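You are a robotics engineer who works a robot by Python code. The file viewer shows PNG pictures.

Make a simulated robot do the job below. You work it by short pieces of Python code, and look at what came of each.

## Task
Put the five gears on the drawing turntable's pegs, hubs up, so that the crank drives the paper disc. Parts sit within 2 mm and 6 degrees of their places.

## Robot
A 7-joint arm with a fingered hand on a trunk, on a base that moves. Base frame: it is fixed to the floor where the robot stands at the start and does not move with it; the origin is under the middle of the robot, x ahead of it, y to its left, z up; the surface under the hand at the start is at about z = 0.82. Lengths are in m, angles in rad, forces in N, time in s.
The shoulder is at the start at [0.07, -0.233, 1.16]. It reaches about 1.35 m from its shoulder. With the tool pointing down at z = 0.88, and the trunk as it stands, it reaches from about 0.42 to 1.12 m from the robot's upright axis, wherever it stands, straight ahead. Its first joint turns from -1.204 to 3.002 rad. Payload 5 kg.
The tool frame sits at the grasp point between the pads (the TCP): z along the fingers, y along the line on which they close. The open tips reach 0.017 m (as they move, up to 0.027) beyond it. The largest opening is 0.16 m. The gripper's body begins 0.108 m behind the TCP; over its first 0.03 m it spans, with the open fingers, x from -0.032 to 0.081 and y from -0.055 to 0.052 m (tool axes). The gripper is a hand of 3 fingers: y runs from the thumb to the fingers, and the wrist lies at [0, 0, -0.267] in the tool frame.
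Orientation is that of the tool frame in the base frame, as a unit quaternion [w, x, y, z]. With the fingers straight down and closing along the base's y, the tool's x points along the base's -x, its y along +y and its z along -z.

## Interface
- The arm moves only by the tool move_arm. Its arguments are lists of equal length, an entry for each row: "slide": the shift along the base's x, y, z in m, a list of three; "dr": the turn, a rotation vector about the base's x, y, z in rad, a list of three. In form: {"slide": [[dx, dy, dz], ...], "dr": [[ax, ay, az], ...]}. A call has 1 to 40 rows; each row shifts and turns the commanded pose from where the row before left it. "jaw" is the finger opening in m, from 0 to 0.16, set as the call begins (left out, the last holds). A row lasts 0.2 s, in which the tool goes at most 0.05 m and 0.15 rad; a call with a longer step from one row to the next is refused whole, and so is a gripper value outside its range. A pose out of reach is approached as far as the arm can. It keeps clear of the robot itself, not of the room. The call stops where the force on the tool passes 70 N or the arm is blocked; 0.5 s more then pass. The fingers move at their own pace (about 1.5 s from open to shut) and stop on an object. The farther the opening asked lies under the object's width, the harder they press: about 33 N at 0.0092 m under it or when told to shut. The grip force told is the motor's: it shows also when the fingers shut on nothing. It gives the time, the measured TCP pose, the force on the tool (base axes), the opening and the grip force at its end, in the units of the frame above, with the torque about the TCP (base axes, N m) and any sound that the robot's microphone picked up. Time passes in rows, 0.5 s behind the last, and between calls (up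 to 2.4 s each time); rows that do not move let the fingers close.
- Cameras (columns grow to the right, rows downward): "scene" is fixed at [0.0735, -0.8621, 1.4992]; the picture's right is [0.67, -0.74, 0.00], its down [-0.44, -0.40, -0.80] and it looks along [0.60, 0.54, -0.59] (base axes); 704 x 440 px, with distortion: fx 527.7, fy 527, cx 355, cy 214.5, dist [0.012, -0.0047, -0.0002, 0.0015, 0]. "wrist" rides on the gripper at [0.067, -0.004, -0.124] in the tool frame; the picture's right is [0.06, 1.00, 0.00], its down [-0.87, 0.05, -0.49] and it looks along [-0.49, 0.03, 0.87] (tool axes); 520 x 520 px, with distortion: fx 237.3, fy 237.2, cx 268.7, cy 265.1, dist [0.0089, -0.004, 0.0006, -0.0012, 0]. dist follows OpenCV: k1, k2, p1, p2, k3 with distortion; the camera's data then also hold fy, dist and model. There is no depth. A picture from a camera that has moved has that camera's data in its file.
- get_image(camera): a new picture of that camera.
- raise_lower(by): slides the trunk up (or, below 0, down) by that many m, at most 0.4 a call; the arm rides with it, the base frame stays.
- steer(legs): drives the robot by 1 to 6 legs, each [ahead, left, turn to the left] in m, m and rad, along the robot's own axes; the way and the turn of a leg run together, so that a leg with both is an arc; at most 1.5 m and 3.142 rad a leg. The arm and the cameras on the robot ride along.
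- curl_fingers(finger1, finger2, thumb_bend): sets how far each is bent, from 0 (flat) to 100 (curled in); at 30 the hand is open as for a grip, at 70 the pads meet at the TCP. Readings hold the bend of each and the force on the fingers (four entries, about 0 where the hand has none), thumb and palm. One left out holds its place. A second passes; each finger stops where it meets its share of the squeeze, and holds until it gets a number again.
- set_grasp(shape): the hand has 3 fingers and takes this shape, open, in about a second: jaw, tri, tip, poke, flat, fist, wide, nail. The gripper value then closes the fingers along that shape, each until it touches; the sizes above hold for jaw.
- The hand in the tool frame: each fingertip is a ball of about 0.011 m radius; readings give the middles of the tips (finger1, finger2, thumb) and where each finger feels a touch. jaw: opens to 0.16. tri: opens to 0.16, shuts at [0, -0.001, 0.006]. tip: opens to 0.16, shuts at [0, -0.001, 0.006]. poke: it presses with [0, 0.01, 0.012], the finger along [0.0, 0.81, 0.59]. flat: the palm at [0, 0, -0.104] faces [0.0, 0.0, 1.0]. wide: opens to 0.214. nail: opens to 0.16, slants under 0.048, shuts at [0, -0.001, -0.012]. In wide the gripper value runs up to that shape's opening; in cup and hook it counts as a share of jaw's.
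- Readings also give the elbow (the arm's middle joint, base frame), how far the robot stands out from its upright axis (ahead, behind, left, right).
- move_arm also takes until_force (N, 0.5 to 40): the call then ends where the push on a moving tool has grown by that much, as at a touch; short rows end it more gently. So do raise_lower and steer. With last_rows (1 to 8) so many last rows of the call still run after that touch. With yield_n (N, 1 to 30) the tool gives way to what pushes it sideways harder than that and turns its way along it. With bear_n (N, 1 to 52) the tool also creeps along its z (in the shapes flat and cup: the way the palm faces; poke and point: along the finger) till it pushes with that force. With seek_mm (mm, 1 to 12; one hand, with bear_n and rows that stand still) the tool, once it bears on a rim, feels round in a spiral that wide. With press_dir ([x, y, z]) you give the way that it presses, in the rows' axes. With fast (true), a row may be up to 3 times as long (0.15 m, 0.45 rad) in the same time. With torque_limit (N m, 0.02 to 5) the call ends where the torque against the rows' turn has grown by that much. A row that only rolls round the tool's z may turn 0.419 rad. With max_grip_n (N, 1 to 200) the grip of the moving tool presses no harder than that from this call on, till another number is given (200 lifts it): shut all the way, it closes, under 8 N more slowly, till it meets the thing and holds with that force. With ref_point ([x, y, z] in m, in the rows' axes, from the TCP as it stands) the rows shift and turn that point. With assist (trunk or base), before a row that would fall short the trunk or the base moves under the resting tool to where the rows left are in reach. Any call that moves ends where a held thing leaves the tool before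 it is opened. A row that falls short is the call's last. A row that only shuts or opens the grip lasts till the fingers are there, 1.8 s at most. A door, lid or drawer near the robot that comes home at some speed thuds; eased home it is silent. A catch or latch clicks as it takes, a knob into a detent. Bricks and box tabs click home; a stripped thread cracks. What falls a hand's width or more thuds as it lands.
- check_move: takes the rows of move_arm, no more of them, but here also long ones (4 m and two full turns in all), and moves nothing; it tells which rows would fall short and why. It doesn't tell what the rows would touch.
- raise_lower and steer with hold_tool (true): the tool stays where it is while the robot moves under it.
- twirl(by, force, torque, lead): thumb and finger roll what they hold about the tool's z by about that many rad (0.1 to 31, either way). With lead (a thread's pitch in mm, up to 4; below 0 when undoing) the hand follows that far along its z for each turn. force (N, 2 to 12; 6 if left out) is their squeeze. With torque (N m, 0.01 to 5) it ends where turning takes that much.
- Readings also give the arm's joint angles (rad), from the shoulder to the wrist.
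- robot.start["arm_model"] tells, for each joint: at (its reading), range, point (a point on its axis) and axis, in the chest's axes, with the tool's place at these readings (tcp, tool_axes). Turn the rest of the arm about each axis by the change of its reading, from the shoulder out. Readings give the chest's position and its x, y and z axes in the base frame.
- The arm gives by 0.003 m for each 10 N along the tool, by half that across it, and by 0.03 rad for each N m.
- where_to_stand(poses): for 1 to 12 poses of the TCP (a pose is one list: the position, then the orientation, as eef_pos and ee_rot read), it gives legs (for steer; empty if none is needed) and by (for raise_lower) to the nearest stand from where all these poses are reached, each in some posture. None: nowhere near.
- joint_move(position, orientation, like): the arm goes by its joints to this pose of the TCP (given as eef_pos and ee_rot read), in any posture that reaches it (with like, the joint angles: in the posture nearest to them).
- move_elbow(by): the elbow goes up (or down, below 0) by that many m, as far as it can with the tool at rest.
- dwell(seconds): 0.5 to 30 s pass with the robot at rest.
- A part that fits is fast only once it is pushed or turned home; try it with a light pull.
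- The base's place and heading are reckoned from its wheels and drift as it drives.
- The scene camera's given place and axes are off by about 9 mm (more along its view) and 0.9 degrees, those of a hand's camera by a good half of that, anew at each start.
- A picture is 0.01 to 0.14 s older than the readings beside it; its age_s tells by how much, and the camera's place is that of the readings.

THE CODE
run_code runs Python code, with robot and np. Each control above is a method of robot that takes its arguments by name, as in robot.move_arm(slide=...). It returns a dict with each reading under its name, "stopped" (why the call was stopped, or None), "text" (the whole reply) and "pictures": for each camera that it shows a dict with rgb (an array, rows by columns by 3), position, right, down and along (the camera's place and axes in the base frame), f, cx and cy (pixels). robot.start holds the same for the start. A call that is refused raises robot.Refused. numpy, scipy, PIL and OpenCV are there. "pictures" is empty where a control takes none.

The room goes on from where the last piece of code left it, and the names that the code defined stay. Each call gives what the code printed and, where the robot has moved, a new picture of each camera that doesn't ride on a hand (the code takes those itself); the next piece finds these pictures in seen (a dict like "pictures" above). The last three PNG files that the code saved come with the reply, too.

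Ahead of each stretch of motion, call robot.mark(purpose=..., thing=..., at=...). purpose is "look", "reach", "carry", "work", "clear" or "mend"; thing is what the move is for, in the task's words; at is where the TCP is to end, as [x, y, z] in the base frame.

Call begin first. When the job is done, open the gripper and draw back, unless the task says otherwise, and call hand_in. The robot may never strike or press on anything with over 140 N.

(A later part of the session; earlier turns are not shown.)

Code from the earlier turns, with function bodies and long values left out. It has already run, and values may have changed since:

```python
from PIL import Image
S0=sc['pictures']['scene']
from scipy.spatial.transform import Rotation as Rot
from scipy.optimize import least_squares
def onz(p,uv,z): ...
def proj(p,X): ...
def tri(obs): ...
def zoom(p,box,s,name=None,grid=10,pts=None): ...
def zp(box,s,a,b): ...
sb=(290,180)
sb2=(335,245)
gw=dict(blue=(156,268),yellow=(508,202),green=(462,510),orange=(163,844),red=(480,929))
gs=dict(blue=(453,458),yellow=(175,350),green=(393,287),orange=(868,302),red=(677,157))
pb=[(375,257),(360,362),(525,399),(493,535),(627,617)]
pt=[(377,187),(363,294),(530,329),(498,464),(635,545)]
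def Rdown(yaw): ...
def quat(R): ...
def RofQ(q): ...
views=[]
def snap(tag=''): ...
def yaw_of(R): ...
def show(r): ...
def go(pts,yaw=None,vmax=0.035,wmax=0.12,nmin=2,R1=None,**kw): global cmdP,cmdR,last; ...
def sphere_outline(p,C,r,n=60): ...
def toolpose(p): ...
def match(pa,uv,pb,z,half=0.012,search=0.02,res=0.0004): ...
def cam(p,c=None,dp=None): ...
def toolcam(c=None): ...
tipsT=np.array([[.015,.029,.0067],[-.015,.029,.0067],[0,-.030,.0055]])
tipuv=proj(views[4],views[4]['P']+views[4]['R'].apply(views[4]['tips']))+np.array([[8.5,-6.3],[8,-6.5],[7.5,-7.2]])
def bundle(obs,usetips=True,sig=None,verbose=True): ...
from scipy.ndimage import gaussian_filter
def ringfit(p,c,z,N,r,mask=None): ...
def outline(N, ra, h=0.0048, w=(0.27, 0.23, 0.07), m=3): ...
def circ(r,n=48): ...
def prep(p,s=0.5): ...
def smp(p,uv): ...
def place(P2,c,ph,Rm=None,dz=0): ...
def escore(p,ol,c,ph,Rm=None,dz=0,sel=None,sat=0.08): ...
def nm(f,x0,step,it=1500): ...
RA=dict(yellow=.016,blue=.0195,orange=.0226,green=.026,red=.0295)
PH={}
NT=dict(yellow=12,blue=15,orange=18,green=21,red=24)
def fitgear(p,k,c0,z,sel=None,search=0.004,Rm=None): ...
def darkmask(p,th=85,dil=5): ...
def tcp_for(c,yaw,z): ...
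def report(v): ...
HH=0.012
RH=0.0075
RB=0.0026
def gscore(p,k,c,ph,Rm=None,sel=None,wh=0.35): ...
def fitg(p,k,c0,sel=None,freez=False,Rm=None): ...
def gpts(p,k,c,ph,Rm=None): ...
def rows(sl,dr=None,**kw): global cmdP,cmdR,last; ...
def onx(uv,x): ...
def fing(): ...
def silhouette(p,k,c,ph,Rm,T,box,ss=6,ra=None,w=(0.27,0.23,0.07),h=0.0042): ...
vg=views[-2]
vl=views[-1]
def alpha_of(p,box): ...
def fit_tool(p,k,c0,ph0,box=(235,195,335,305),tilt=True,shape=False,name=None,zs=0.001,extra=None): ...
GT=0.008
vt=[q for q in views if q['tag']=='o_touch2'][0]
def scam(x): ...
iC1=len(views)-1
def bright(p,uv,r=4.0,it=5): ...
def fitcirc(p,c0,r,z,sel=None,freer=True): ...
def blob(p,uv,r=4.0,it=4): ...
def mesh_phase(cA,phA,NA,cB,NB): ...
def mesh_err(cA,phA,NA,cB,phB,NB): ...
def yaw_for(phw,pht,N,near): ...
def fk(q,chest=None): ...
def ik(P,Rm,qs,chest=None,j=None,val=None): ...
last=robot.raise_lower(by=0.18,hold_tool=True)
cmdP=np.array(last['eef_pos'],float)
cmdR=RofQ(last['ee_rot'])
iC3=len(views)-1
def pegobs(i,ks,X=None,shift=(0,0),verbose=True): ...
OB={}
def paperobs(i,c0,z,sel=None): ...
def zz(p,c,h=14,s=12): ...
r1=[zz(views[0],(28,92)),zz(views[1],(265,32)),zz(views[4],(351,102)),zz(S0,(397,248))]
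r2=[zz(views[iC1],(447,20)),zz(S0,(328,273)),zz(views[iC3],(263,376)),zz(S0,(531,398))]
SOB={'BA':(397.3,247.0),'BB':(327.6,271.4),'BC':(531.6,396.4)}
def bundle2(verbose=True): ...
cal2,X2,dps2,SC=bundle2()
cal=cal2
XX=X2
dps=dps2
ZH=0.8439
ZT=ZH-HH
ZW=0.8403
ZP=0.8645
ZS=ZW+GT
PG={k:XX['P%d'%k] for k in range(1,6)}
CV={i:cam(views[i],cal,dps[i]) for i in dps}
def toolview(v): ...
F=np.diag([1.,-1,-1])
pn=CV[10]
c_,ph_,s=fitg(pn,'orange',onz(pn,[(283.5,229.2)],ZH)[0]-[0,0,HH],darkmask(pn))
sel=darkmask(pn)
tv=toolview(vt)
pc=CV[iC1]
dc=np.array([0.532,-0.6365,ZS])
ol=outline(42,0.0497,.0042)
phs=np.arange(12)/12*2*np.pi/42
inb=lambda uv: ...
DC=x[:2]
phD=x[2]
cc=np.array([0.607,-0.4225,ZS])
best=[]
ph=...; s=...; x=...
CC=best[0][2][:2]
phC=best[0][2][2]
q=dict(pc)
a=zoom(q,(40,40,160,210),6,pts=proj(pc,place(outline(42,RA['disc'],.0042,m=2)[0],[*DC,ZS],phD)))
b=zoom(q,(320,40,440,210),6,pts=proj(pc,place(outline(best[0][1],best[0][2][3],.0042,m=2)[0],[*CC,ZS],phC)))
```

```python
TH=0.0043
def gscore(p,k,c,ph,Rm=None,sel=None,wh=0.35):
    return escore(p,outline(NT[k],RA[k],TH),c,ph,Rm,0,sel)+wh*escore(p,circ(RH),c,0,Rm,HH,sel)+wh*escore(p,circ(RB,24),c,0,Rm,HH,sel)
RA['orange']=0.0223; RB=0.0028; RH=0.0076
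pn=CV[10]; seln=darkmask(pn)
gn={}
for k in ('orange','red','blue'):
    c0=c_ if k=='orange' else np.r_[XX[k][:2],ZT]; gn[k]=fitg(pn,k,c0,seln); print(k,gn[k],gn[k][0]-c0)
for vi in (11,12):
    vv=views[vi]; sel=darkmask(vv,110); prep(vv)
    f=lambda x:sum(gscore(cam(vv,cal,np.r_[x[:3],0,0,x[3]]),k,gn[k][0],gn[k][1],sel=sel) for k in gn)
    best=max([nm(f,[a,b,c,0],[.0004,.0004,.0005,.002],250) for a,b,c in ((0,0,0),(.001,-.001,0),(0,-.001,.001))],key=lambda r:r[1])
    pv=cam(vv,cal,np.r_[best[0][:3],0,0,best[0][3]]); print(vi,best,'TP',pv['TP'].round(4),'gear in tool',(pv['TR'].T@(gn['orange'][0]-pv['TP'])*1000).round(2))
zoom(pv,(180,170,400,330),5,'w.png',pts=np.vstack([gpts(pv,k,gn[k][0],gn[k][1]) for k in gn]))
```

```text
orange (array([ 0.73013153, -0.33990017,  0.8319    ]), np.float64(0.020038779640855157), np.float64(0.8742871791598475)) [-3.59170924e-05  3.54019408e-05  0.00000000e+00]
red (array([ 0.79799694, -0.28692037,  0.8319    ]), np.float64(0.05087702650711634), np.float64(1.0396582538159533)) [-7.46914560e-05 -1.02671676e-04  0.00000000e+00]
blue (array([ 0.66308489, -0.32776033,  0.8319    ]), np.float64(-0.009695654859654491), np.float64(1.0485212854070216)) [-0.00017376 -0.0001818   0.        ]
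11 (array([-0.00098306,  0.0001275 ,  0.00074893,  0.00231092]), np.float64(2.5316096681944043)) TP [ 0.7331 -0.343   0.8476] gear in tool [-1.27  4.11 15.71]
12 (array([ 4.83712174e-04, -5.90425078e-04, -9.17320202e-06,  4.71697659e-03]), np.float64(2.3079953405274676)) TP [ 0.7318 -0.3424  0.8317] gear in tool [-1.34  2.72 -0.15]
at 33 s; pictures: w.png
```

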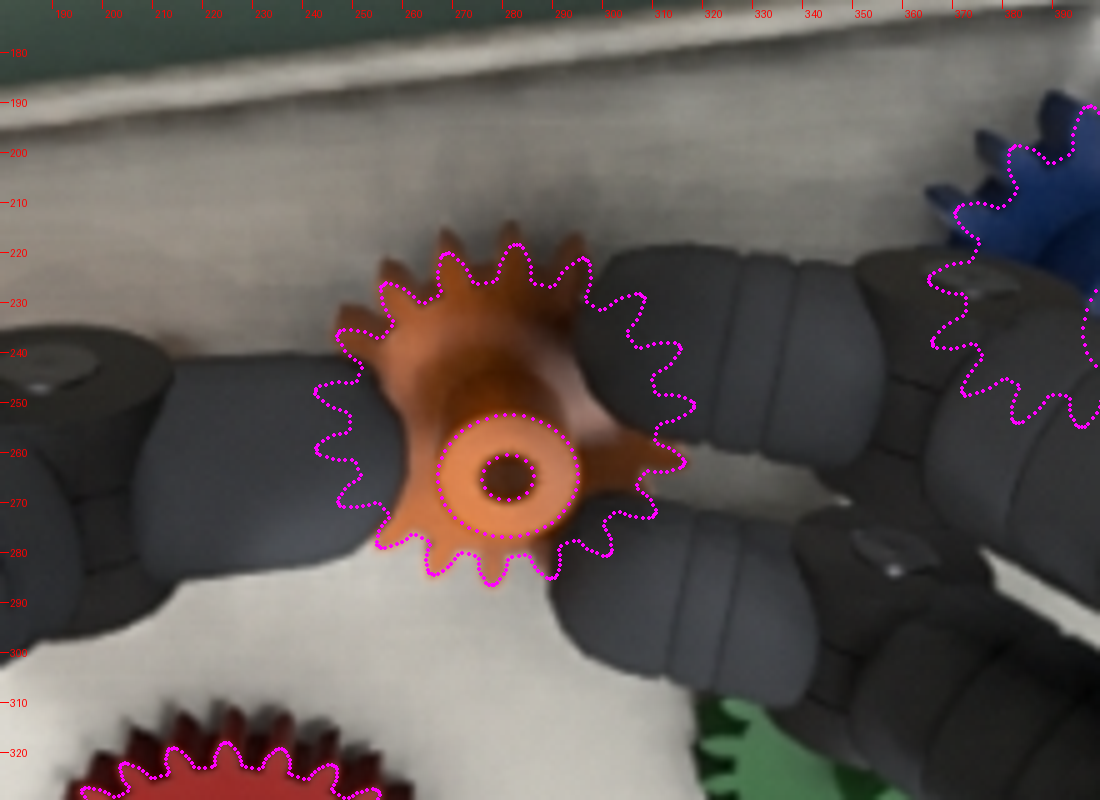

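```python
ZF=-0.0005
def fit_held(v,k,name=None,z=None,ph0=None,c0=(-0.001,0.004)):
    r0=RA[k]; RA[k]=r0+0.0005
    try: return fit_tool(v,k,np.array([c0[0],c0[1],ZF if z is None else z]),ph0,zs=0.0001,name=name)
    finally: RA[k]=r0
_=fit_held(vt,'orange',z=-0.00015); _=fit_held(vg,'orange'); held=fit_held(vl,'orange')
def edge_held(v,k,h0,name=None,free_tilt=True):
    tv=toolview(v); sel=darkmask(tv,110,3); c,ph,Rm=h0[:3]
    rv0=Rot.from_matrix(Rm@F).as_rotvec()[:2]; ol=outline(NT[k],RA[k],TH)
    def un(x): return np.array([x[0],x[1],c[2]]),x[2],Rot.from_rotvec([x[3],x[4],0]).as_matrix()@F
    def f(x):
        cc,pp,RR=un(x)
        return gscore(tv,k,cc,pp,RR,sel,0.25)+0.7*escore(tv,ol,cc,pp,RR,-GT,lambda uv:sel(uv)*(uv[:,1]<242))-0.003*((x[3:5]-rv0)**2).sum()/0.03**2*(1 if free_tilt else 100)
    x,s=nm(f,[c[0],c[1],ph,*rv0],[.0002,.0002,.01,.01,.01]); cc,pp,RR=un(x)
    print(v['tag'],'edge: face',(cc*1000).round(2),'bottom',((cc+RR@[0,0,-GT])*1000).round(2),'hubtop',((cc+RR@[0,0,HH])*1000).round(2),'ph %.1f'%np.degrees(pp),'tilt',np.degrees(x[3:5]).round(1),round(s,3))
    if name:
        q=dict(tv); q['rgb']=(255*(v['rgb']/255.)**0.6).astype(np.uint8); zoom(q,(235,200,335,300),9,name,pts=np.vstack([gpts(tv,k,cc,pp,RR),proj(tv,place(outline(NT[k],RA[k],TH,m=1)[0],cc,pp,RR,-GT))]))
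    return cc,pp,RR
_=edge_held(vg,'orange',_); _=edge_held(vl,'orange',held); _=edge_held(views[iC1],'orange',held); h2=edge_held(views[iC3],'orange',held,'w.png')
pv=CV[iC3]; print('TP',pv['TP'].round(4),'P5 in tool',(pv['TR'].T@(PG[5]-pv['TP'])*1000).round(2))
```

```text
orange face [-1.73  2.75  0.04] bottom [-1.67  2.66  8.04] hubtop [ -1.81   2.9  -11.95] ph 1.1 tilt [0.7 0.4] [] cost 365
orange face [-1.04  4.46 -0.38] bottom [-1.11  4.36  7.62] hubtop [ -0.94   4.6  -12.38] ph 17.6 tilt [ 0.7 -0.5] [] cost 243
orange face [-0.4   4.44 -0.45] bottom [-0.18  4.17  7.54] hubtop [ -0.74   4.83 -12.44] ph 16.1 tilt [1.9 1.6] [] cost 346
o_grip2 edge: face [-0.86  4.26 -0.38] bottom [-0.89  4.04  7.61] hubtop [ -0.83   4.59 -12.38] ph 17.0 tilt [ 1.6 -0.2] 0.411
o_lift2 edge: face [-0.34  4.38 -0.45] bottom [-0.12  4.11  7.54] hubtop [ -0.66   4.8  -12.44] ph 16.0 tilt [2.  1.5] 0.483
o_c1 edge: face [-0.47  4.35 -0.45] bottom [-0.38  4.1   7.55] hubtop [ -0.6    4.74 -12.44] ph 15.6 tilt [1.8 0.6] 0.361
o_c3 edge: face [-0.19  4.31 -0.45] bottom [-0.09  4.14  7.55] hubtop [ -0.34   4.56 -12.45] ph 15.9 tilt [1.2 0.7] 0.434
TP [ 0.5721 -0.5732  0.8945] P5 in tool [-6.55 -1.28 30.05]
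at 33 s; pictures: w.png
```

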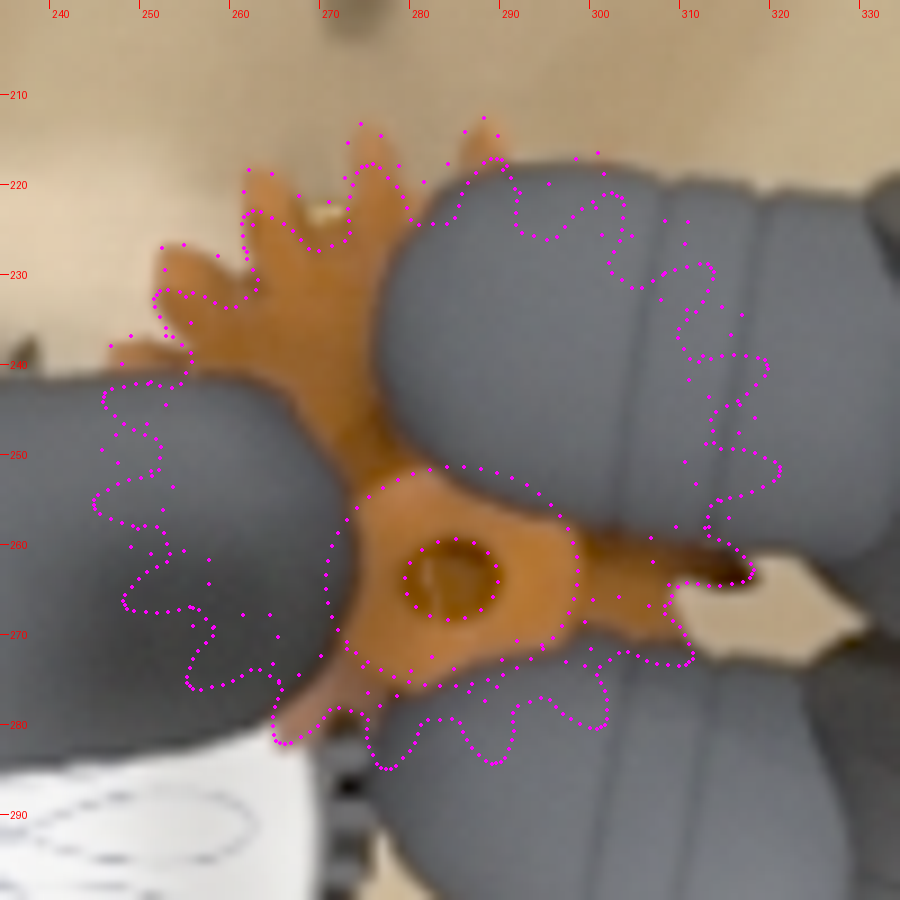

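```python
def pegtops(p,ks,R_=5):
    out={}
    for k in ks:
        uv=proj(p,PG[k])[0]
        if not(8<uv[0]<511 and 8<uv[1]<511): continue
        g=gaussian_filter(p['rgb'].min(2).astype(float),1.2); u0,v0=int(round(uv[0])),int(round(uv[1]))
        sub=g[v0-R_:v0+R_+1,u0-R_:u0+R_+1]; j=np.unravel_index(sub.argmax(),sub.shape); uv=np.array([u0-R_+j[1],v0-R_+j[0]],float)
        t=bright(p,uv,0.0030*237/((PG[k]-p['position'])@p['along'])*1.1)
        c0=onz(p,[t],ZP)[0]
        x,s=nm(lambda x:escore(p,circ(RPT,24),[x[0],x[1],ZP],0,sat=0.3),c0[:2],[.0002]*2,200)
        t2=proj(p,[x[0],x[1],ZP])[0]
        out[k]=(t+t2)/2 if np.linalg.norm(t-t2)<0.8 else t
    return out
RPT=0.0019
def localize(v,ks,extra=None,verbose=True):
    p=cam(v); o=pegtops(p,ks); pts=[(PG[k],o[k]) for k in o]+(extra or [])
    e0=(v['P']-p['TP'])*0.5
    def res(x): return np.r_[(x[:3]-e0)/0.0009,x[3:]/0.0013,((proj(cam(v,cal,x),[a for a,b in pts])-np.array([b for a,b in pts]))/0.25).ravel()]
    s=least_squares(res,np.zeros(6),x_scale=.001,loss='soft_l1',f_scale=2); q=cam(v,cal,s.x)
    if verbose: print(v['tag'],'loc dp',(s.x*1000).round(1),'res px',(s.fun[6:]*.25).round(1),'TP',q['TP'].round(4),'yaw %.2f'%yaw_of(Rot.from_matrix(q['TR'])),'zax',q['TR'][:,2].round(4))
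    return q
def rel_go(pv,TPgoal,Rgoal,via=None,**kw):
    # move by the measured difference
    d=np.array(TPgoal)-pv['TP']; R1=Rgoal*Rot.from_matrix(pv['TR']).inv()*cmdR
    pts=([cmdP+np.array(via)-pv['TP']] if via is not None else [])+[cmdP+d]
    return go(pts,R1=R1,**kw)
def bottom(h): return h[0]+h[2]@[0,0,-GT]
held=h2
yw=yaw_for(mesh_phase(DC,phD,42,PG[5],18),held[1],18,-95); Rg=Rdown(np.radians(yw)); print(yw)
pv=localize(views[iC3],[1,2,3,4])
goal=PG[5]+[0,0,0.0035]-Rg.apply(bottom(held))
robot.mark(purpose='carry',thing='orange gear',at=[float(goal[0]),float(goal[1]),0.848])
rel_go(pv,goal,Rg,via=goal+[0,0,0.012],vmax=0.012,wmax=0.06); fing(); print(last['joint angles'],'short' in last['text'])
v=snap('o_c4'); pv=localize(v,[1,2,3,4]); h2=edge_held(v,'orange',held)
print('err',((PG[5]-(pv['TP']+pv['TR']@bottom(h2)))*1000).round(2))
zoom(pv,(200,0,440,340),3,'w.png',pts=proj(pv,[PG[k] for k in PG]))
```

```text
-95.81346285417712
o_c3 loc dp [-0.2 -0.3 -0.4 -0.1 -0.  -0.1] res px [-0.1 -0.   0.1  0.   0.1  0.  -0.1 -0. ] TP [ 0.5722 -0.5732  0.8945] yaw -87.29 zax [-0.0053  0.0052 -1.    ]
t 34.6 pos [0.5671, -0.5785, 0.8757] cmd [ 0.5657 -0.5777  0.8749] yaw -95.91 zax [-3.0e-04 -5.6e-03 -1.0e+00] F [-0.6, -0.9, 0.1] T [0.02, -0.01, 0.0] w 0.0001 gf 5.4 stop None
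   bend: [75.0, 74.0, 61.0] | finger forces: [2.0, 5.6, 0.0, 0.0, 5.4, 0.0] | fingertips: [[0.0155, 0.0085, -0.0122], [-0.0155, 0.0112, -0.0125], [-0.0003, -0.0127, -0.0133]] | touch: [[0.0061, 0.007, -0.012], [-0.0079, 0.0063, -0.0128], [-0.0017, -0.0037, -0.0112]] | 
[2.1, 1.33, -2.431, 1.998, -1.211, -0.04, 2.283] False
o_c4 loc dp [ 1.3 -0.1 -0.4 -0.  -0.1 -0.3] res px [-0.2 -0.   0.2  0.4  0.  -0.3] TP [ 0.5674 -0.5794  0.8762] yaw -95.90 zax [ 0.0037 -0.0033 -1.    ]
o_c4 edge: face [-0.41  4.26 -0.45] bottom [-0.38  4.12  7.55] hubtop [ -0.47   4.45 -12.45] ph 15.6 tilt [0.9 0.3] 0.349
err [-0.49  0.57 -4.2 ]
at 35 s; pictures: scene, w.png
```

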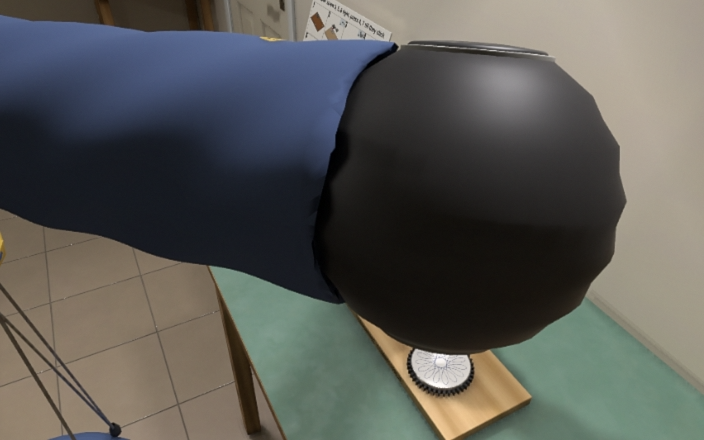

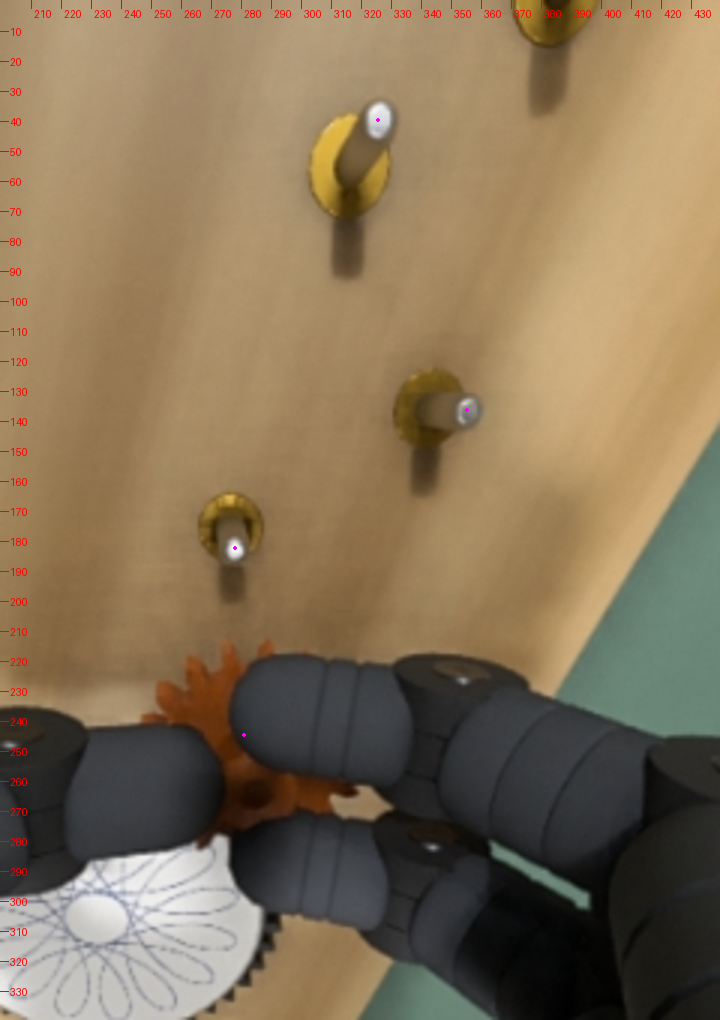

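```python
def lower(pv,h,k,force=2.5,extra=0.0015):
    b=pv['TP']+pv['TR']@bottom(h); e=PG[k]-b; gap=-e[2]
    sl=[[e[0]*.6,e[1]*.6,-0.0004],[e[0]*.4,e[1]*.4,-0.0008]]; z=b[2]-0.0012
    while z>ZW-extra and len(sl)<40:
        hgt=z-ZW
        st=0.0012 if z>ZP-0.003 else 0.0025 if hgt>0.011 else 0.0015
        sl.append([0,0,-st]); z-=st
    return rows(sl,until_force=force)
lower(pv,h2,5); fing(); print(last['text'].split('chest axes')[1])
v=snap('o_in'); pv=localize(v,[2,3,4]); h3=edge_held(v,'orange',h2)
b=pv['TP']+pv['TR']@bottom(h3); print('bottom - washer',((b-PG[5]+[0,0,ZP-ZW])*1000).round(2))
q=dict(pv); q['rgb']=(255*(v['rgb']/255.)**0.7).astype(np.uint8); zoom(q,(190,150,370,370),5,'w.png')
```

```text
t 38.7 pos [0.5675, -0.5792, 0.8491] cmd [ 0.5675 -0.5792  0.8491] yaw -95.91 zax [-3.0e-04 -5.6e-03 -1.0e+00] F [-1.4, -0.5, -0.6] T [-0.01, 0.0, 0.02] w 0.0004 gf 6.9 stop stopped in row 18: the force on the tool changed by as much as was asked; the commanded pose now lies on the row's line, as far along as the tool got
   bend: [75.0, 74.0, 85.0] | finger forces: [2.4, 5.8, 0.1, 0.0, 6.9, 0.0] | fingertips: [[0.0155, 0.0085, -0.0122], [-0.0155, 0.0112, -0.0125], [-0.0003, -0.0127, -0.0133]] | touch: [[0.0059, 0.0068, -0.0129], [-0.0076, 0.0063, -0.0127], [-0.0017, -0.0044, -0.0124]] | 
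: [[1.0, 0.0, -0.0028], [0.0, 1.0, 0.0061], [0.0028, -0.0061, 1.0]]
stopped in row 18: the force on the tool changed by as much as was asked; the commanded pose now lies on the row's line, as far along as the tool got
o_in loc dp [-0.  -0.5 -0.  -0.  -0.2  0.3] res px [-0.5 -0.1  0.3  1.2  0.2 -0.4] TP [ 0.5667 -0.5792  0.8492] yaw -95.83 zax [ 0.002  -0.0037 -1.    ]
o_in edge: face [-0.23  4.21 -0.45] bottom [-0.18  4.03  7.55] hubtop [ -0.29   4.49 -12.45] ph 15.6 tilt [1.3 0.3] 0.281
bottom - washer [-0.27 -0.17  1.42]
at 39 s; pictures: scene, w.png
```

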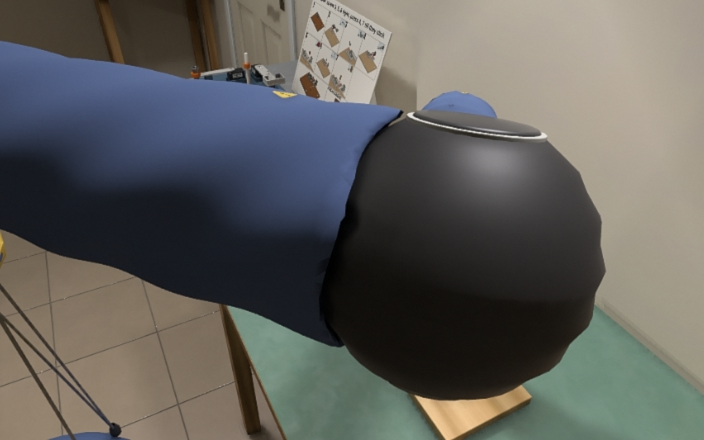

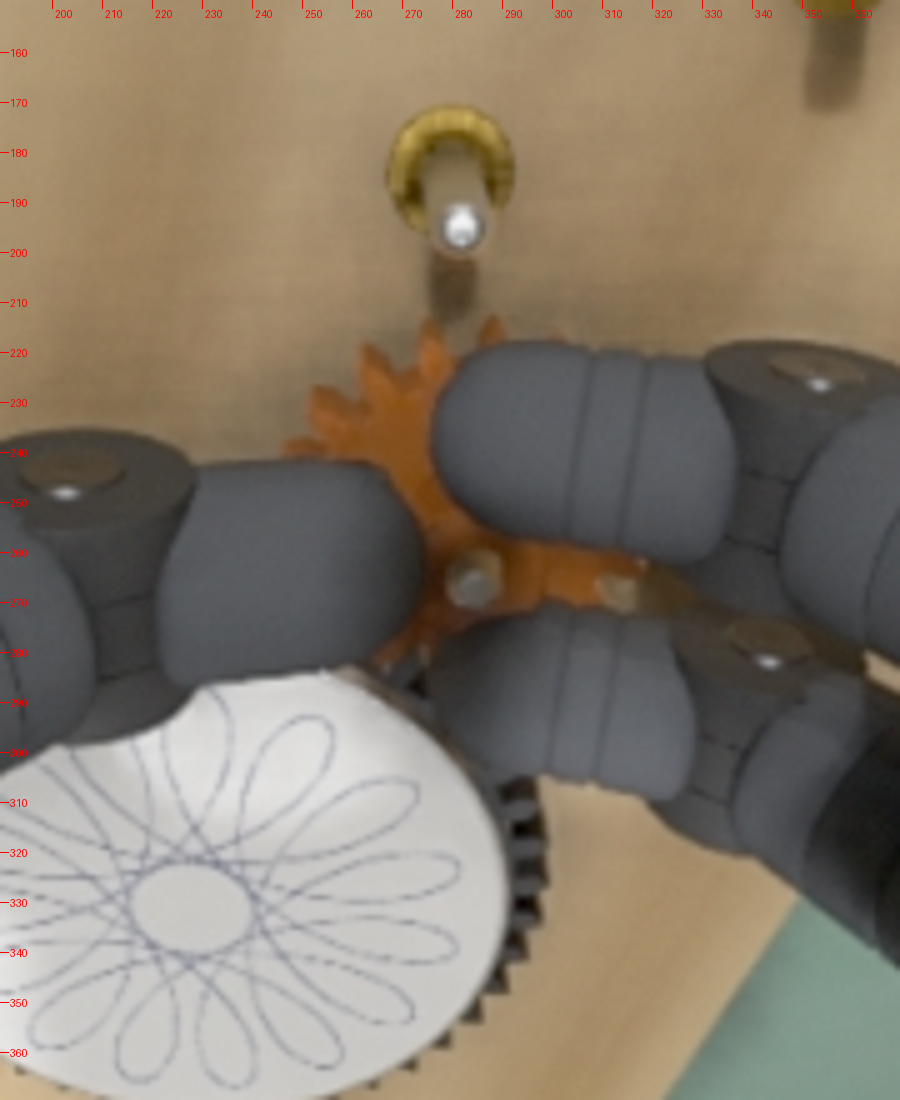

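```python
robot.mark(purpose='work',thing='orange gear',at=[0.567,-0.579,0.848])
rows([[0,0,0]]*3,bear_n=3); fing(); print([l for l in last['text'].split('\n') if 'mean' in l], last['text'].split('chest axes')[1])
v=snap('o_seat'); pv=localize(v,[2,3,4]); h3=edge_held(v,'orange',h2)
b=pv['TP']+pv['TR']@bottom(h3); print('bottom - washer',((b-PG[5]+[0,0,ZP-ZW])*1000).round(2))
```

```text
t 39.8 pos [0.5661, -0.5791, 0.8479] cmd [ 0.5661 -0.5791  0.8479] yaw -95.91 zax [-3.0e-04 -5.6e-03 -1.0e+00] F [-0.1, -1.3, 3.7] T [-0.02, -0.01, 0.01] w 0.0004 gf 7.6 stop None
   bend: [75.0, 74.0, 61.0] | finger forces: [2.2, 7.9, 0.0, 0.0, 8.6, 0.1] | fingertips: [[0.0155, 0.0085, -0.0122], [-0.0155, 0.0112, -0.0125], [-0.0003, -0.0127, -0.0133]] | touch: [[0.006, 0.0077, -0.0126], [-0.0092, 0.0068, -0.01], [-0.0018, -0.0057, -0.0101]] | 
['mean force: [-0.61, -1.27, 1.57]'] : [[1.0, 0.0, -0.0025], [0.0, 1.0, 0.0058], [0.0025, -0.0058, 1.0]]
o_seat loc dp [-0.3  1.3 -0.6  0.1 -0.2 -1.1] res px [ 0.2  0.4 -0.2 -0.5] TP [ 0.5666 -0.5791  0.8481] yaw -95.93 zax [ 0.0012 -0.0051 -1.    ]
o_seat edge: face [-0.46  4.42 -0.45] bottom [-0.46  4.2   7.55] hubtop [ -0.45   4.75 -12.44] ph 14.9 tilt [ 1.6 -0. ] 0.271
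bottom - washer [-0.32 -0.39  0.31]
at 40 s; pictures: scene
```

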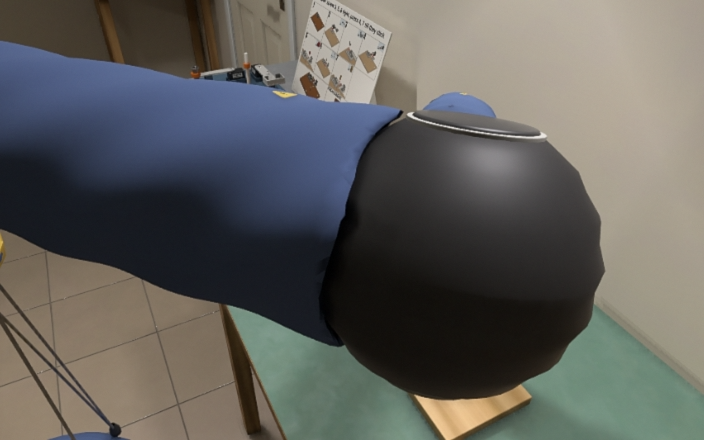

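```python
robot.mark(purpose='clear',thing='orange gear',at=[0.566,-0.579,0.85])
rows([[0,0,0.001],[0,0,0.001],[0,0,0]],jaw=0.016); fing()
v=snap('o_rel'); pv=localize(v,[3,4])
GW={}
c,ph,s=fitg(pv,'orange',np.r_[PG[5][:2],ZS],darkmask(pv,100),True); GW['orange']=ph
print((c-PG[5]+[0,0,ZP-ZS])*1000,np.degrees(ph),s,'mesh err',mesh_err(DC,phD,42,PG[5],ph,18))
q=dict(pv); q['rgb']=(255*(v['rgb']/255.)**0.7).astype(np.uint8); zoom(q,(200,190,360,370),6,'w.png',pts=np.vstack([gpts(pv,'orange',c,ph),proj(pv,place(outline(42,RA['disc'],.0042,m=1)[0],[*DC,ZS],phD))]))
tg=tcp_for(XX['blue'],70,ZT+0.022)
pts=[cmdP,cmdP+[0,0,0.07],[tg[0],tg[1],0.93],tg,tg-[0,0,0.022]]
print(robot.check_move(slide=np.diff(np.array(pts),axis=0).tolist(),dr=[[0,0,0],[0,0,np.radians(166)],[0,0,0],[0,0,0]])['text'])
```

```text
t 40.9 pos [0.5678, -0.5784, 0.8488] cmd [ 0.5661 -0.5791  0.8499] yaw -95.91 zax [-3.0e-04 -5.6e-03 -1.0e+00] F [-0.6, 0.2, 0.6] T [0.02, 0.02, 0.03] w 0.0149 gf 0.2 stop None
   bend: [71.0, 71.0, 57.0] | finger forces: [0.1, 0.0, 0.1, 0.0, 0.0, 0.1] | fingertips: [[0.0153, 0.0185, -0.012], [-0.0153, 0.0203, -0.0121], [-0.0004, -0.0204, -0.0122]] | 
o_rel loc dp [ 0.2  1.4 -0.2  0.1 -0.2 -1.3] res px [ 0.2  0.4 -0.3 -0.6] TP [ 0.5672 -0.5791  0.8489] yaw -95.82 zax [ 0.0028 -0.0051 -1.    ]
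[-0.05001828 -1.10330757 -1.31310621] -0.5754510659122279 0.3820445160456483 mesh err -0.030990965820958616
every row is in reach
fingertips at the last pose, as now bent (base frame): [[0.643, -0.336, 0.842], [0.654, -0.308, 0.842], [0.685, -0.335, 0.843]]
at 41 s; pictures: scene, w.png
```

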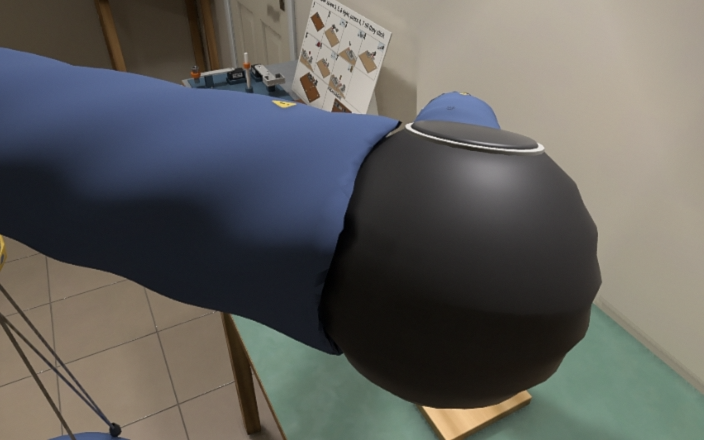

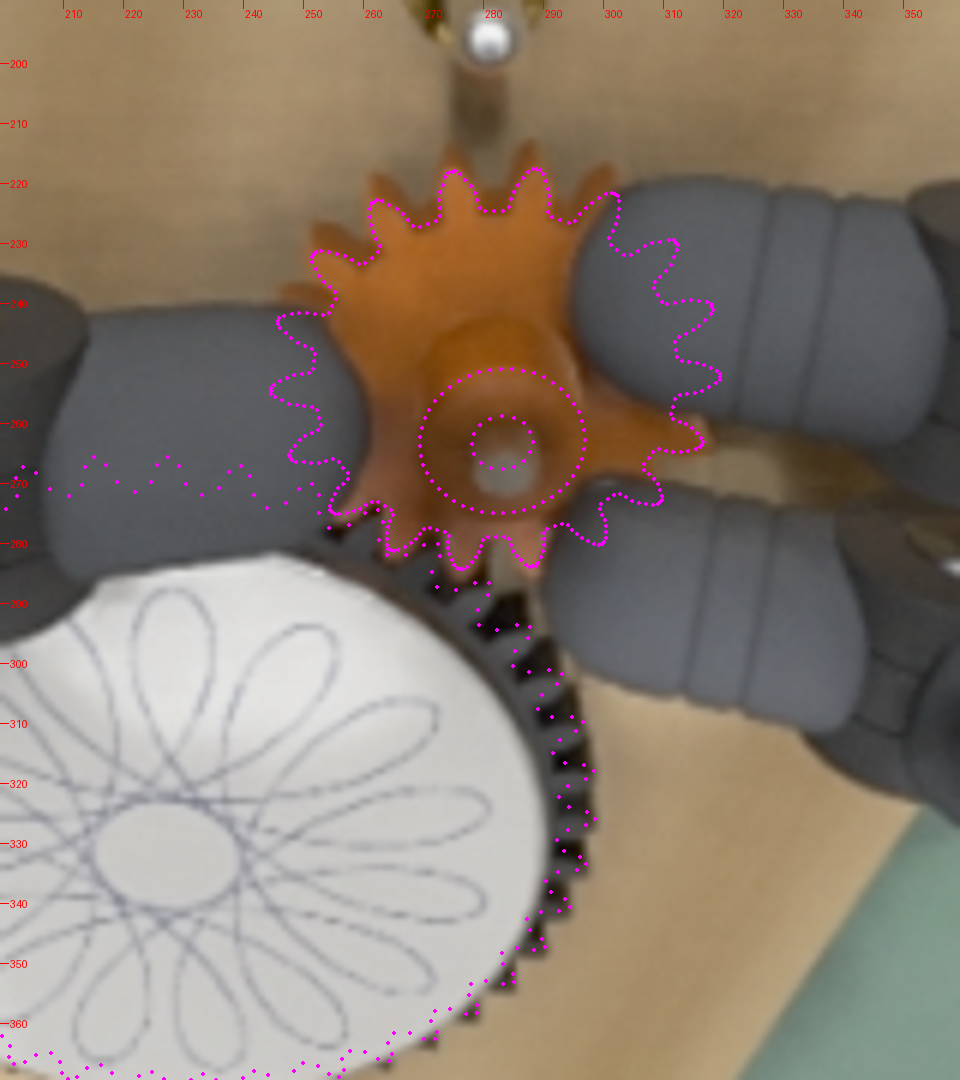

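```python
def arc(end,R1,up=0.018,down=0.0,ztop=0.925,vmax=0.04,wmax=0.135,**kw):
    global cmdP,cmdR,last
    a=cmdP.copy(); e=np.array(end,float); a1=a+[0,0,up]; e1=e+[0,0,down]
    hz=max(ztop,a1[2],e1[2]); c1=np.r_[a1[:2],hz+(hz-a1[2])*0.35]; c2=np.r_[e1[:2],hz+(hz-e1[2])*0.35]
    t=np.linspace(0,1,300)[:,None]; B=np.vstack([a,(1-t)**3*a1+3*t*(1-t)**2*c1+3*t*t*(1-t)*c2+t**3*e1,e])
    s=np.r_[0,np.cumsum(np.linalg.norm(np.diff(B,axis=0),axis=1)+1e-9)]; L=s[-1]
    dy=np.radians(yaw_of2(R1)-yaw_of2(cmdR)); Rz=Rot.from_rotvec([0,0,dy]); rest=(R1*(Rz*cmdR).inv()).as_rotvec()
    for n in range(6,41):
        u=np.arange(n+1)/n; k=0.3; vel=np.clip(np.minimum(u,1-u)/k,0,1); vel=np.sin(vel*np.pi/2); S=np.r_[0,np.cumsum(vel[1:]+vel[:-1])]; S*=L/S[-1]
        w=np.clip((S-up)/(L-up-down),0,1)
        if np.diff(S).max()<=vmax and np.diff(w).max()*abs(dy)<=wmax: break
    P=np.stack([np.interp(S,s,B[:,j]) for j in range(3)],1)
    Rs=[Rot.from_rotvec(rest*x)*Rot.from_rotvec([0,0,dy*x]) for x in w]
    dr=[(Rs[i+1]*Rs[i].inv()).as_rotvec().tolist() for i in range(n)]
    last=robot.move_arm(slide=np.diff(P,axis=0).tolist(),dr=dr,**kw)
    if last['stopped']: cmdP=np.array(last['eef_pos'],float); cmdR=RofQ(last['ee_rot'])
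    else: cmdP=e; cmdR=R1
    print('rows',n); show(last); print(last['joint angles'],[l for l in last['text'].split('\n') if 'reach' in l or 'sound' in l or 'heard' in l])
    return last
def yaw_of2(R):
    y=yaw_of(R); return (y+160)%360-160
def pick_yaw(k,phw_target,place_yaw,near,slip=np.radians(-4)):
    # tool phase after the grip: PH - (yaw+180) + slip
    y=place_yaw-np.degrees(phw_target-PH[k]-slip); pit=360/NT[k]; return near+((y-near+pit/2)%pit-pit/2)
need=mesh_phase(PG[5],GW['orange'],18,PG[4],15); yp=pick_yaw('blue',need,60,70); print(np.degrees(need),yp)
tg=tcp_for(XX['blue'],yp,ZT+0.024)
robot.mark(purpose='reach',thing='blue gear',at=[float(tg[0]),float(tg[1]),0.831])
arc(tg,Rdown(np.radians(yp)),down=0.01)
v=snap('b_pre'); p=report(v)
Image.fromarray(v['rgb']).resize((1040,1040),Image.LANCZOS).save('w.png')
```

```text
9.789145025601044 69.32620267391712
rows 30
t 47.2 pos [0.6656, -0.3286, 0.8543] cmd [ 0.6662 -0.3287  0.8559] yaw 69.22 zax [-4.4e-03 -6.0e-04 -1.0e+00] F [0.1, 0.1, 0.0] T [-0.03, 0.04, -0.02] w 0.0158 gf 0.1 stop None
[1.766, 0.883, -2.122, 1.981, -1.161, -0.045, -0.152] []
b_pre age 0.043 camTP [ 0.6678 -0.3287  0.8546] eef [ 0.6656 -0.3286  0.8543] cmd [ 0.6662 -0.3287  0.8559] zax [-0.0048 -0.0016 -1.    ] yaw 69.07
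at 47 s; pictures: scene, w.png
```

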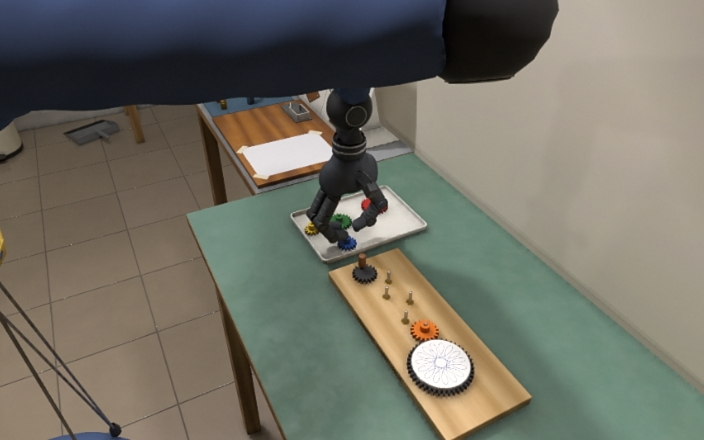

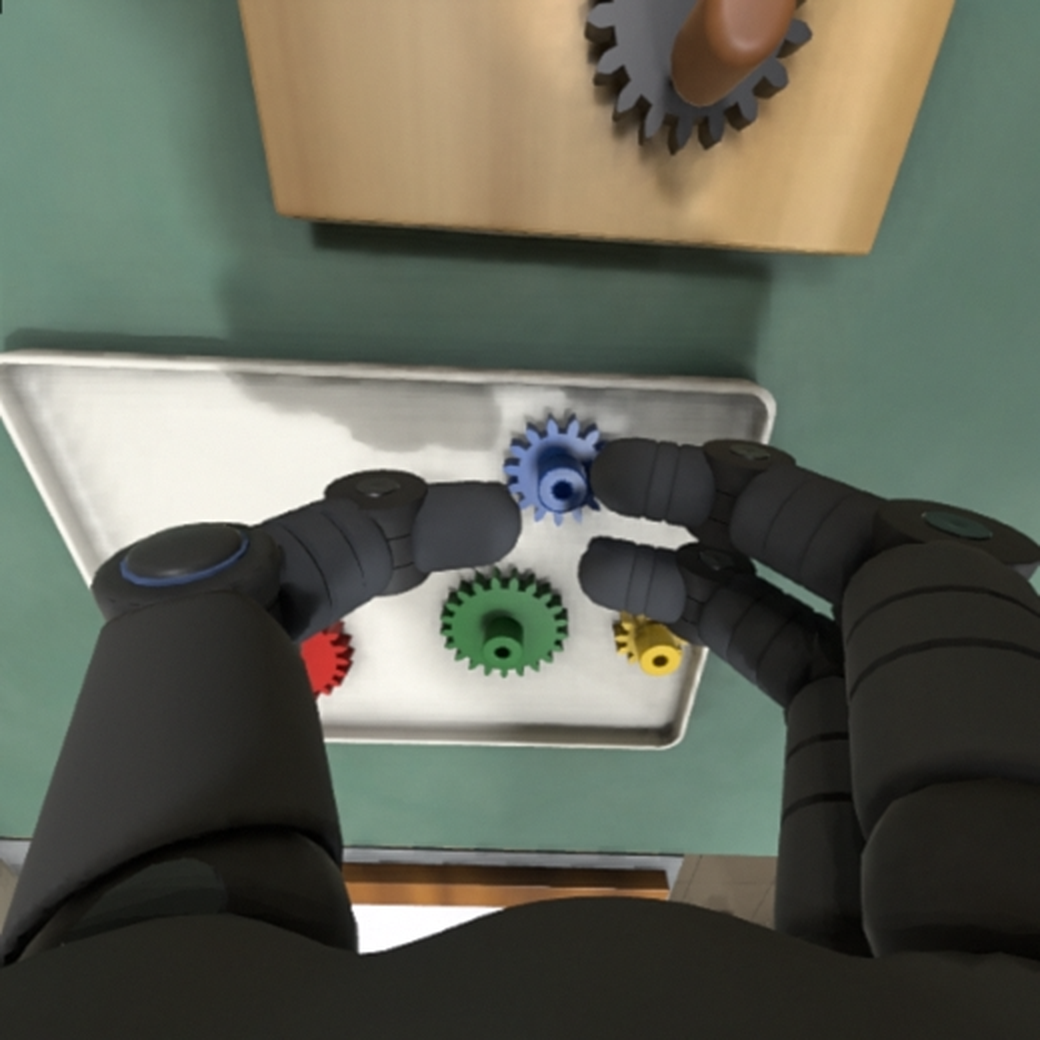

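```python
HUBOFF=np.array([-0.0005,0.0037,0])
def tray_loc(v,others):
    p=cam(v); ex=[]
    for k in others:
        uv=proj(p,XX[k])[0]; b=blob(p,uv,0.0045*237/((XX[k]-p['position'])@p['along'])); ex.append((XX[k],b))
    return localize(v,[],ex)
def pick_measure(v,k,others,name='w.png'):
    pv=tray_loc(v,others); c,ph,s=fitg(pv,k,np.r_[XX[k][:2],ZT],darkmask(pv,100)); gt=pv['TR'].T@(c-pv['TP'])
    print(k,'moved',((c-XX[k])[:2]*1000).round(1),'ph %.1f'%np.degrees(ph),'s %.2f'%s,'tool',(gt*1000).round(1))
    zoom(pv,(200,180,360,340),5,name,pts=gpts(pv,k,c,ph)); return pv,c,ph,s
def touch_down(pv,c):
    d=(c-pv['TR']@np.r_[HUBOFF[:2],ZF])-pv['TP']; H=-d[2]
    sl=[[d[0]*.6,d[1]*.6,-0.003],[d[0]*.4,d[1]*.4,-0.004]]; z=H-0.007
    while z>-0.003:
        st=0.004 if z>0.0075 else 0.0015; sl.append([0,0,-st]); z-=st
    return rows(sl,until_force=3)
pv,c,ph,s=pick_measure(v,'blue',['blue','green','yellow'],'w0.png')
if s>0.6 and np.linalg.norm((c-XX['blue'])[:2])<0.002:
    touch_down(pv,c); fing(); vt=snap('b_touch'); p=report(vt)
    tv=toolview(vt); r=fitg(tv,'blue',np.r_[HUBOFF[:2],0.0],darkmask(tv,100),True,F); print('in tool',r)
    zoom(tv,(200,180,360,340),5,'w.png',pts=gpts(tv,'blue',r[0],r[1],F))
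```

```text
b_pre loc dp [-1.  -1.5  1.8  0.7 -0.1  1.6] res px [-1.7 -0.4  0.9  0.3  0.1  0.2] TP [ 0.6667 -0.3302  0.8564] yaw 69.16 zax [-4.7e-03 -9.0e-04 -1.0e+00]
blue moved [ 0.5 -1. ] ph 23.1 s 0.91 tool [-0.6  3.3 24.5]
t 49.8 pos [0.6664, -0.3281, 0.8307] cmd [ 0.6664 -0.3281  0.8307] yaw 69.13 zax [-4.4e-03 -6.0e-04 -1.0e+00] F [0.7, 0.3, 0.3] T [0.0, 0.01, 0.01] w 0.016 gf 0.1 stop stopped in row 10: the force on the tool changed by as much as was asked; the commanded pose now lies on the row's line, as far along as the tool got
   bend: [71.0, 71.0, 57.0] | finger forces: [0.1, 0.0, 0.1, 0.1, 0.1, 0.0] | fingertips: [[0.0151, 0.019, -0.011], [-0.0144, 0.0178, -0.0108], [-0.0004, -0.0197, -0.0126]] | 
b_touch age 0.038 camTP [ 0.6672 -0.3288  0.8307] eef [ 0.6664 -0.3281  0.8307] cmd [ 0.6664 -0.3281  0.8307] zax [-0.0043 -0.0019 -1.    ] yaw 69.13
in tool (array([-0.00181917,  0.00468415,  0.00437724]), np.float64(0.2469425478402961), np.float64(0.7079364183482166))
at 50 s; pictures: scene, w0.png, w.png
```

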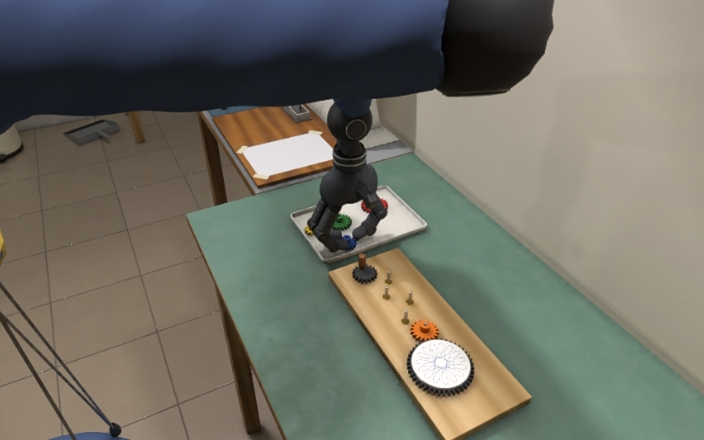

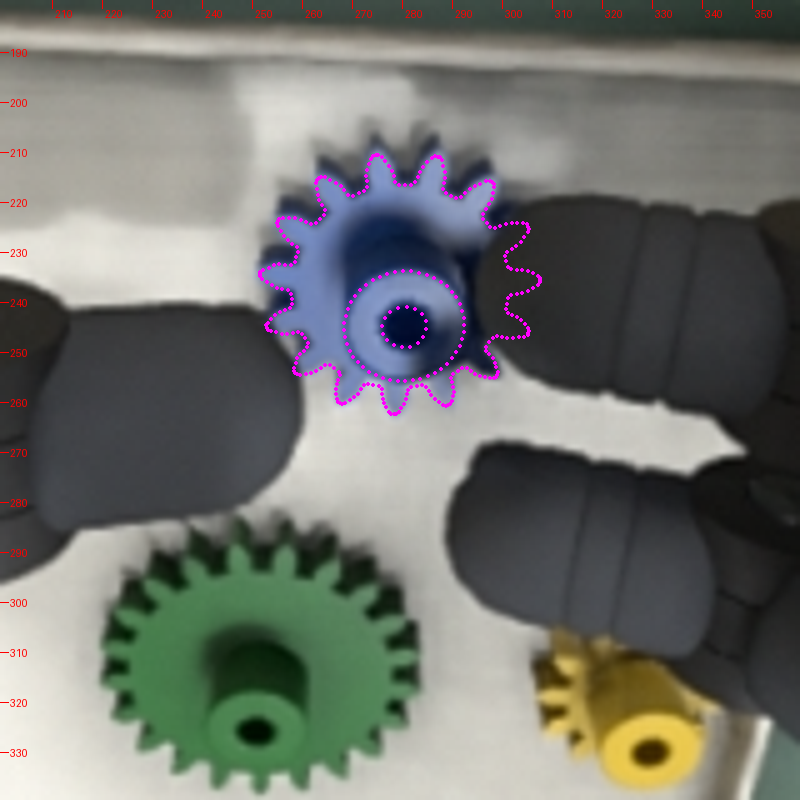

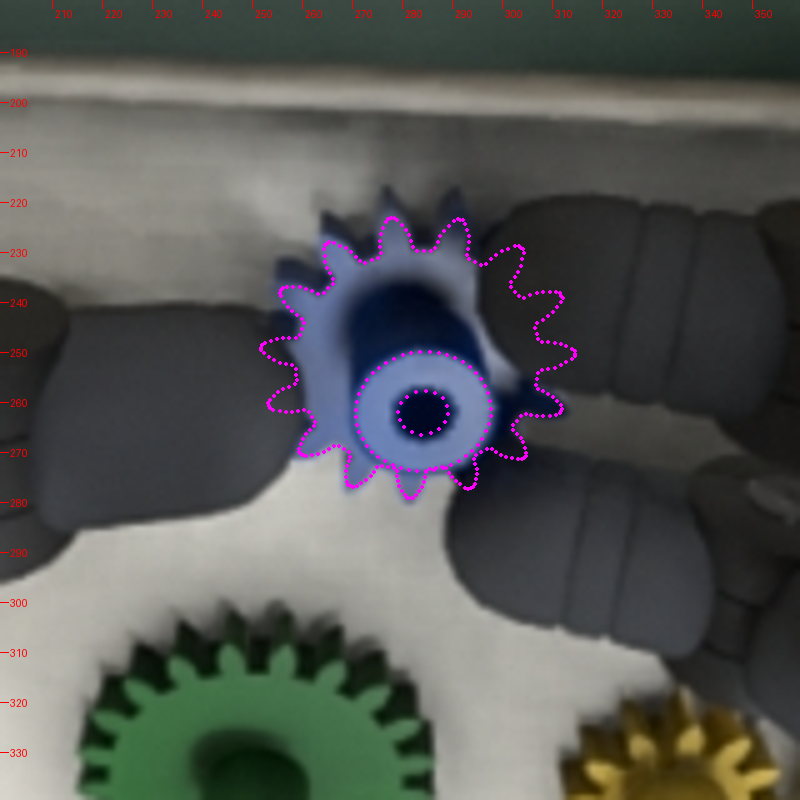

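```python
def edge_loc(v,items,starts=((0,0,0),(.001,-.001,0.001),(-.001,.001,0.002),(0,0,-.001)),th=100):
    # items: (kind, centre, phase)
    sel0=darkmask(v,th); prep(v); inb=lambda uv:((uv>2)&(uv<517)).all(1)*1.
    def f(x):
        q=cam(v,cal,x); s=0
        for k,c,ph in items:
            s+=escore(q,outline(NT[k],RA[k],TH,m=2),c,ph,sel=inb) if k in('crank','disc') else gscore(q,k,c,ph,sel=sel0)
        return s-0.002*((x[3:]/0.002)**2).sum()
    best=max([nm(f,[*s,0,0,0],[.0004,.0004,.0006,.001,.001,.002],300) for s in starts],key=lambda r:r[1])
    q=cam(v,cal,best[0]); print(v['tag'],'edge loc',(best[0]*1000).round(1),round(best[1],3),'TP',q['TP'].round(4)); return q
T_=lambda k:(k,np.r_[XX[k][:2],ZT],PH[k])
for vv in (views[-2],vt):
    pv=edge_loc(vv,[T_('blue'),T_('green'),T_('yellow'),('crank',np.r_[CC,ZS],phC)]); print('blue in tool',(pv['TR'].T@(T_('blue')[1]-pv['TP'])*1000).round(2))
zoom(pv,(120,0,460,380),3,'w.png',pts=np.vstack([gpts(pv,*T_(k)) for k in('blue','green','yellow')]+[proj(pv,place(outline(18,RA['crank'],TH)[0],[*CC,ZS],phC)),proj(pv,[XX['BA'],XX['BB']])]))
```

```text
b_pre edge loc [-1.   0.   0.4  1.6  0.   4. ] 3.102 TP [ 0.6668 -0.3287  0.855 ]
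blue in tool [ 0.21  3.6  23.14]
b_touch edge loc [0.4 0.2 0.8 2.1 0.3 3.2] 3.038 TP [ 0.6676 -0.3286  0.8315]
blue in tool [ 0.59  4.45 -0.36]
at 50 s; pictures: w.png
```

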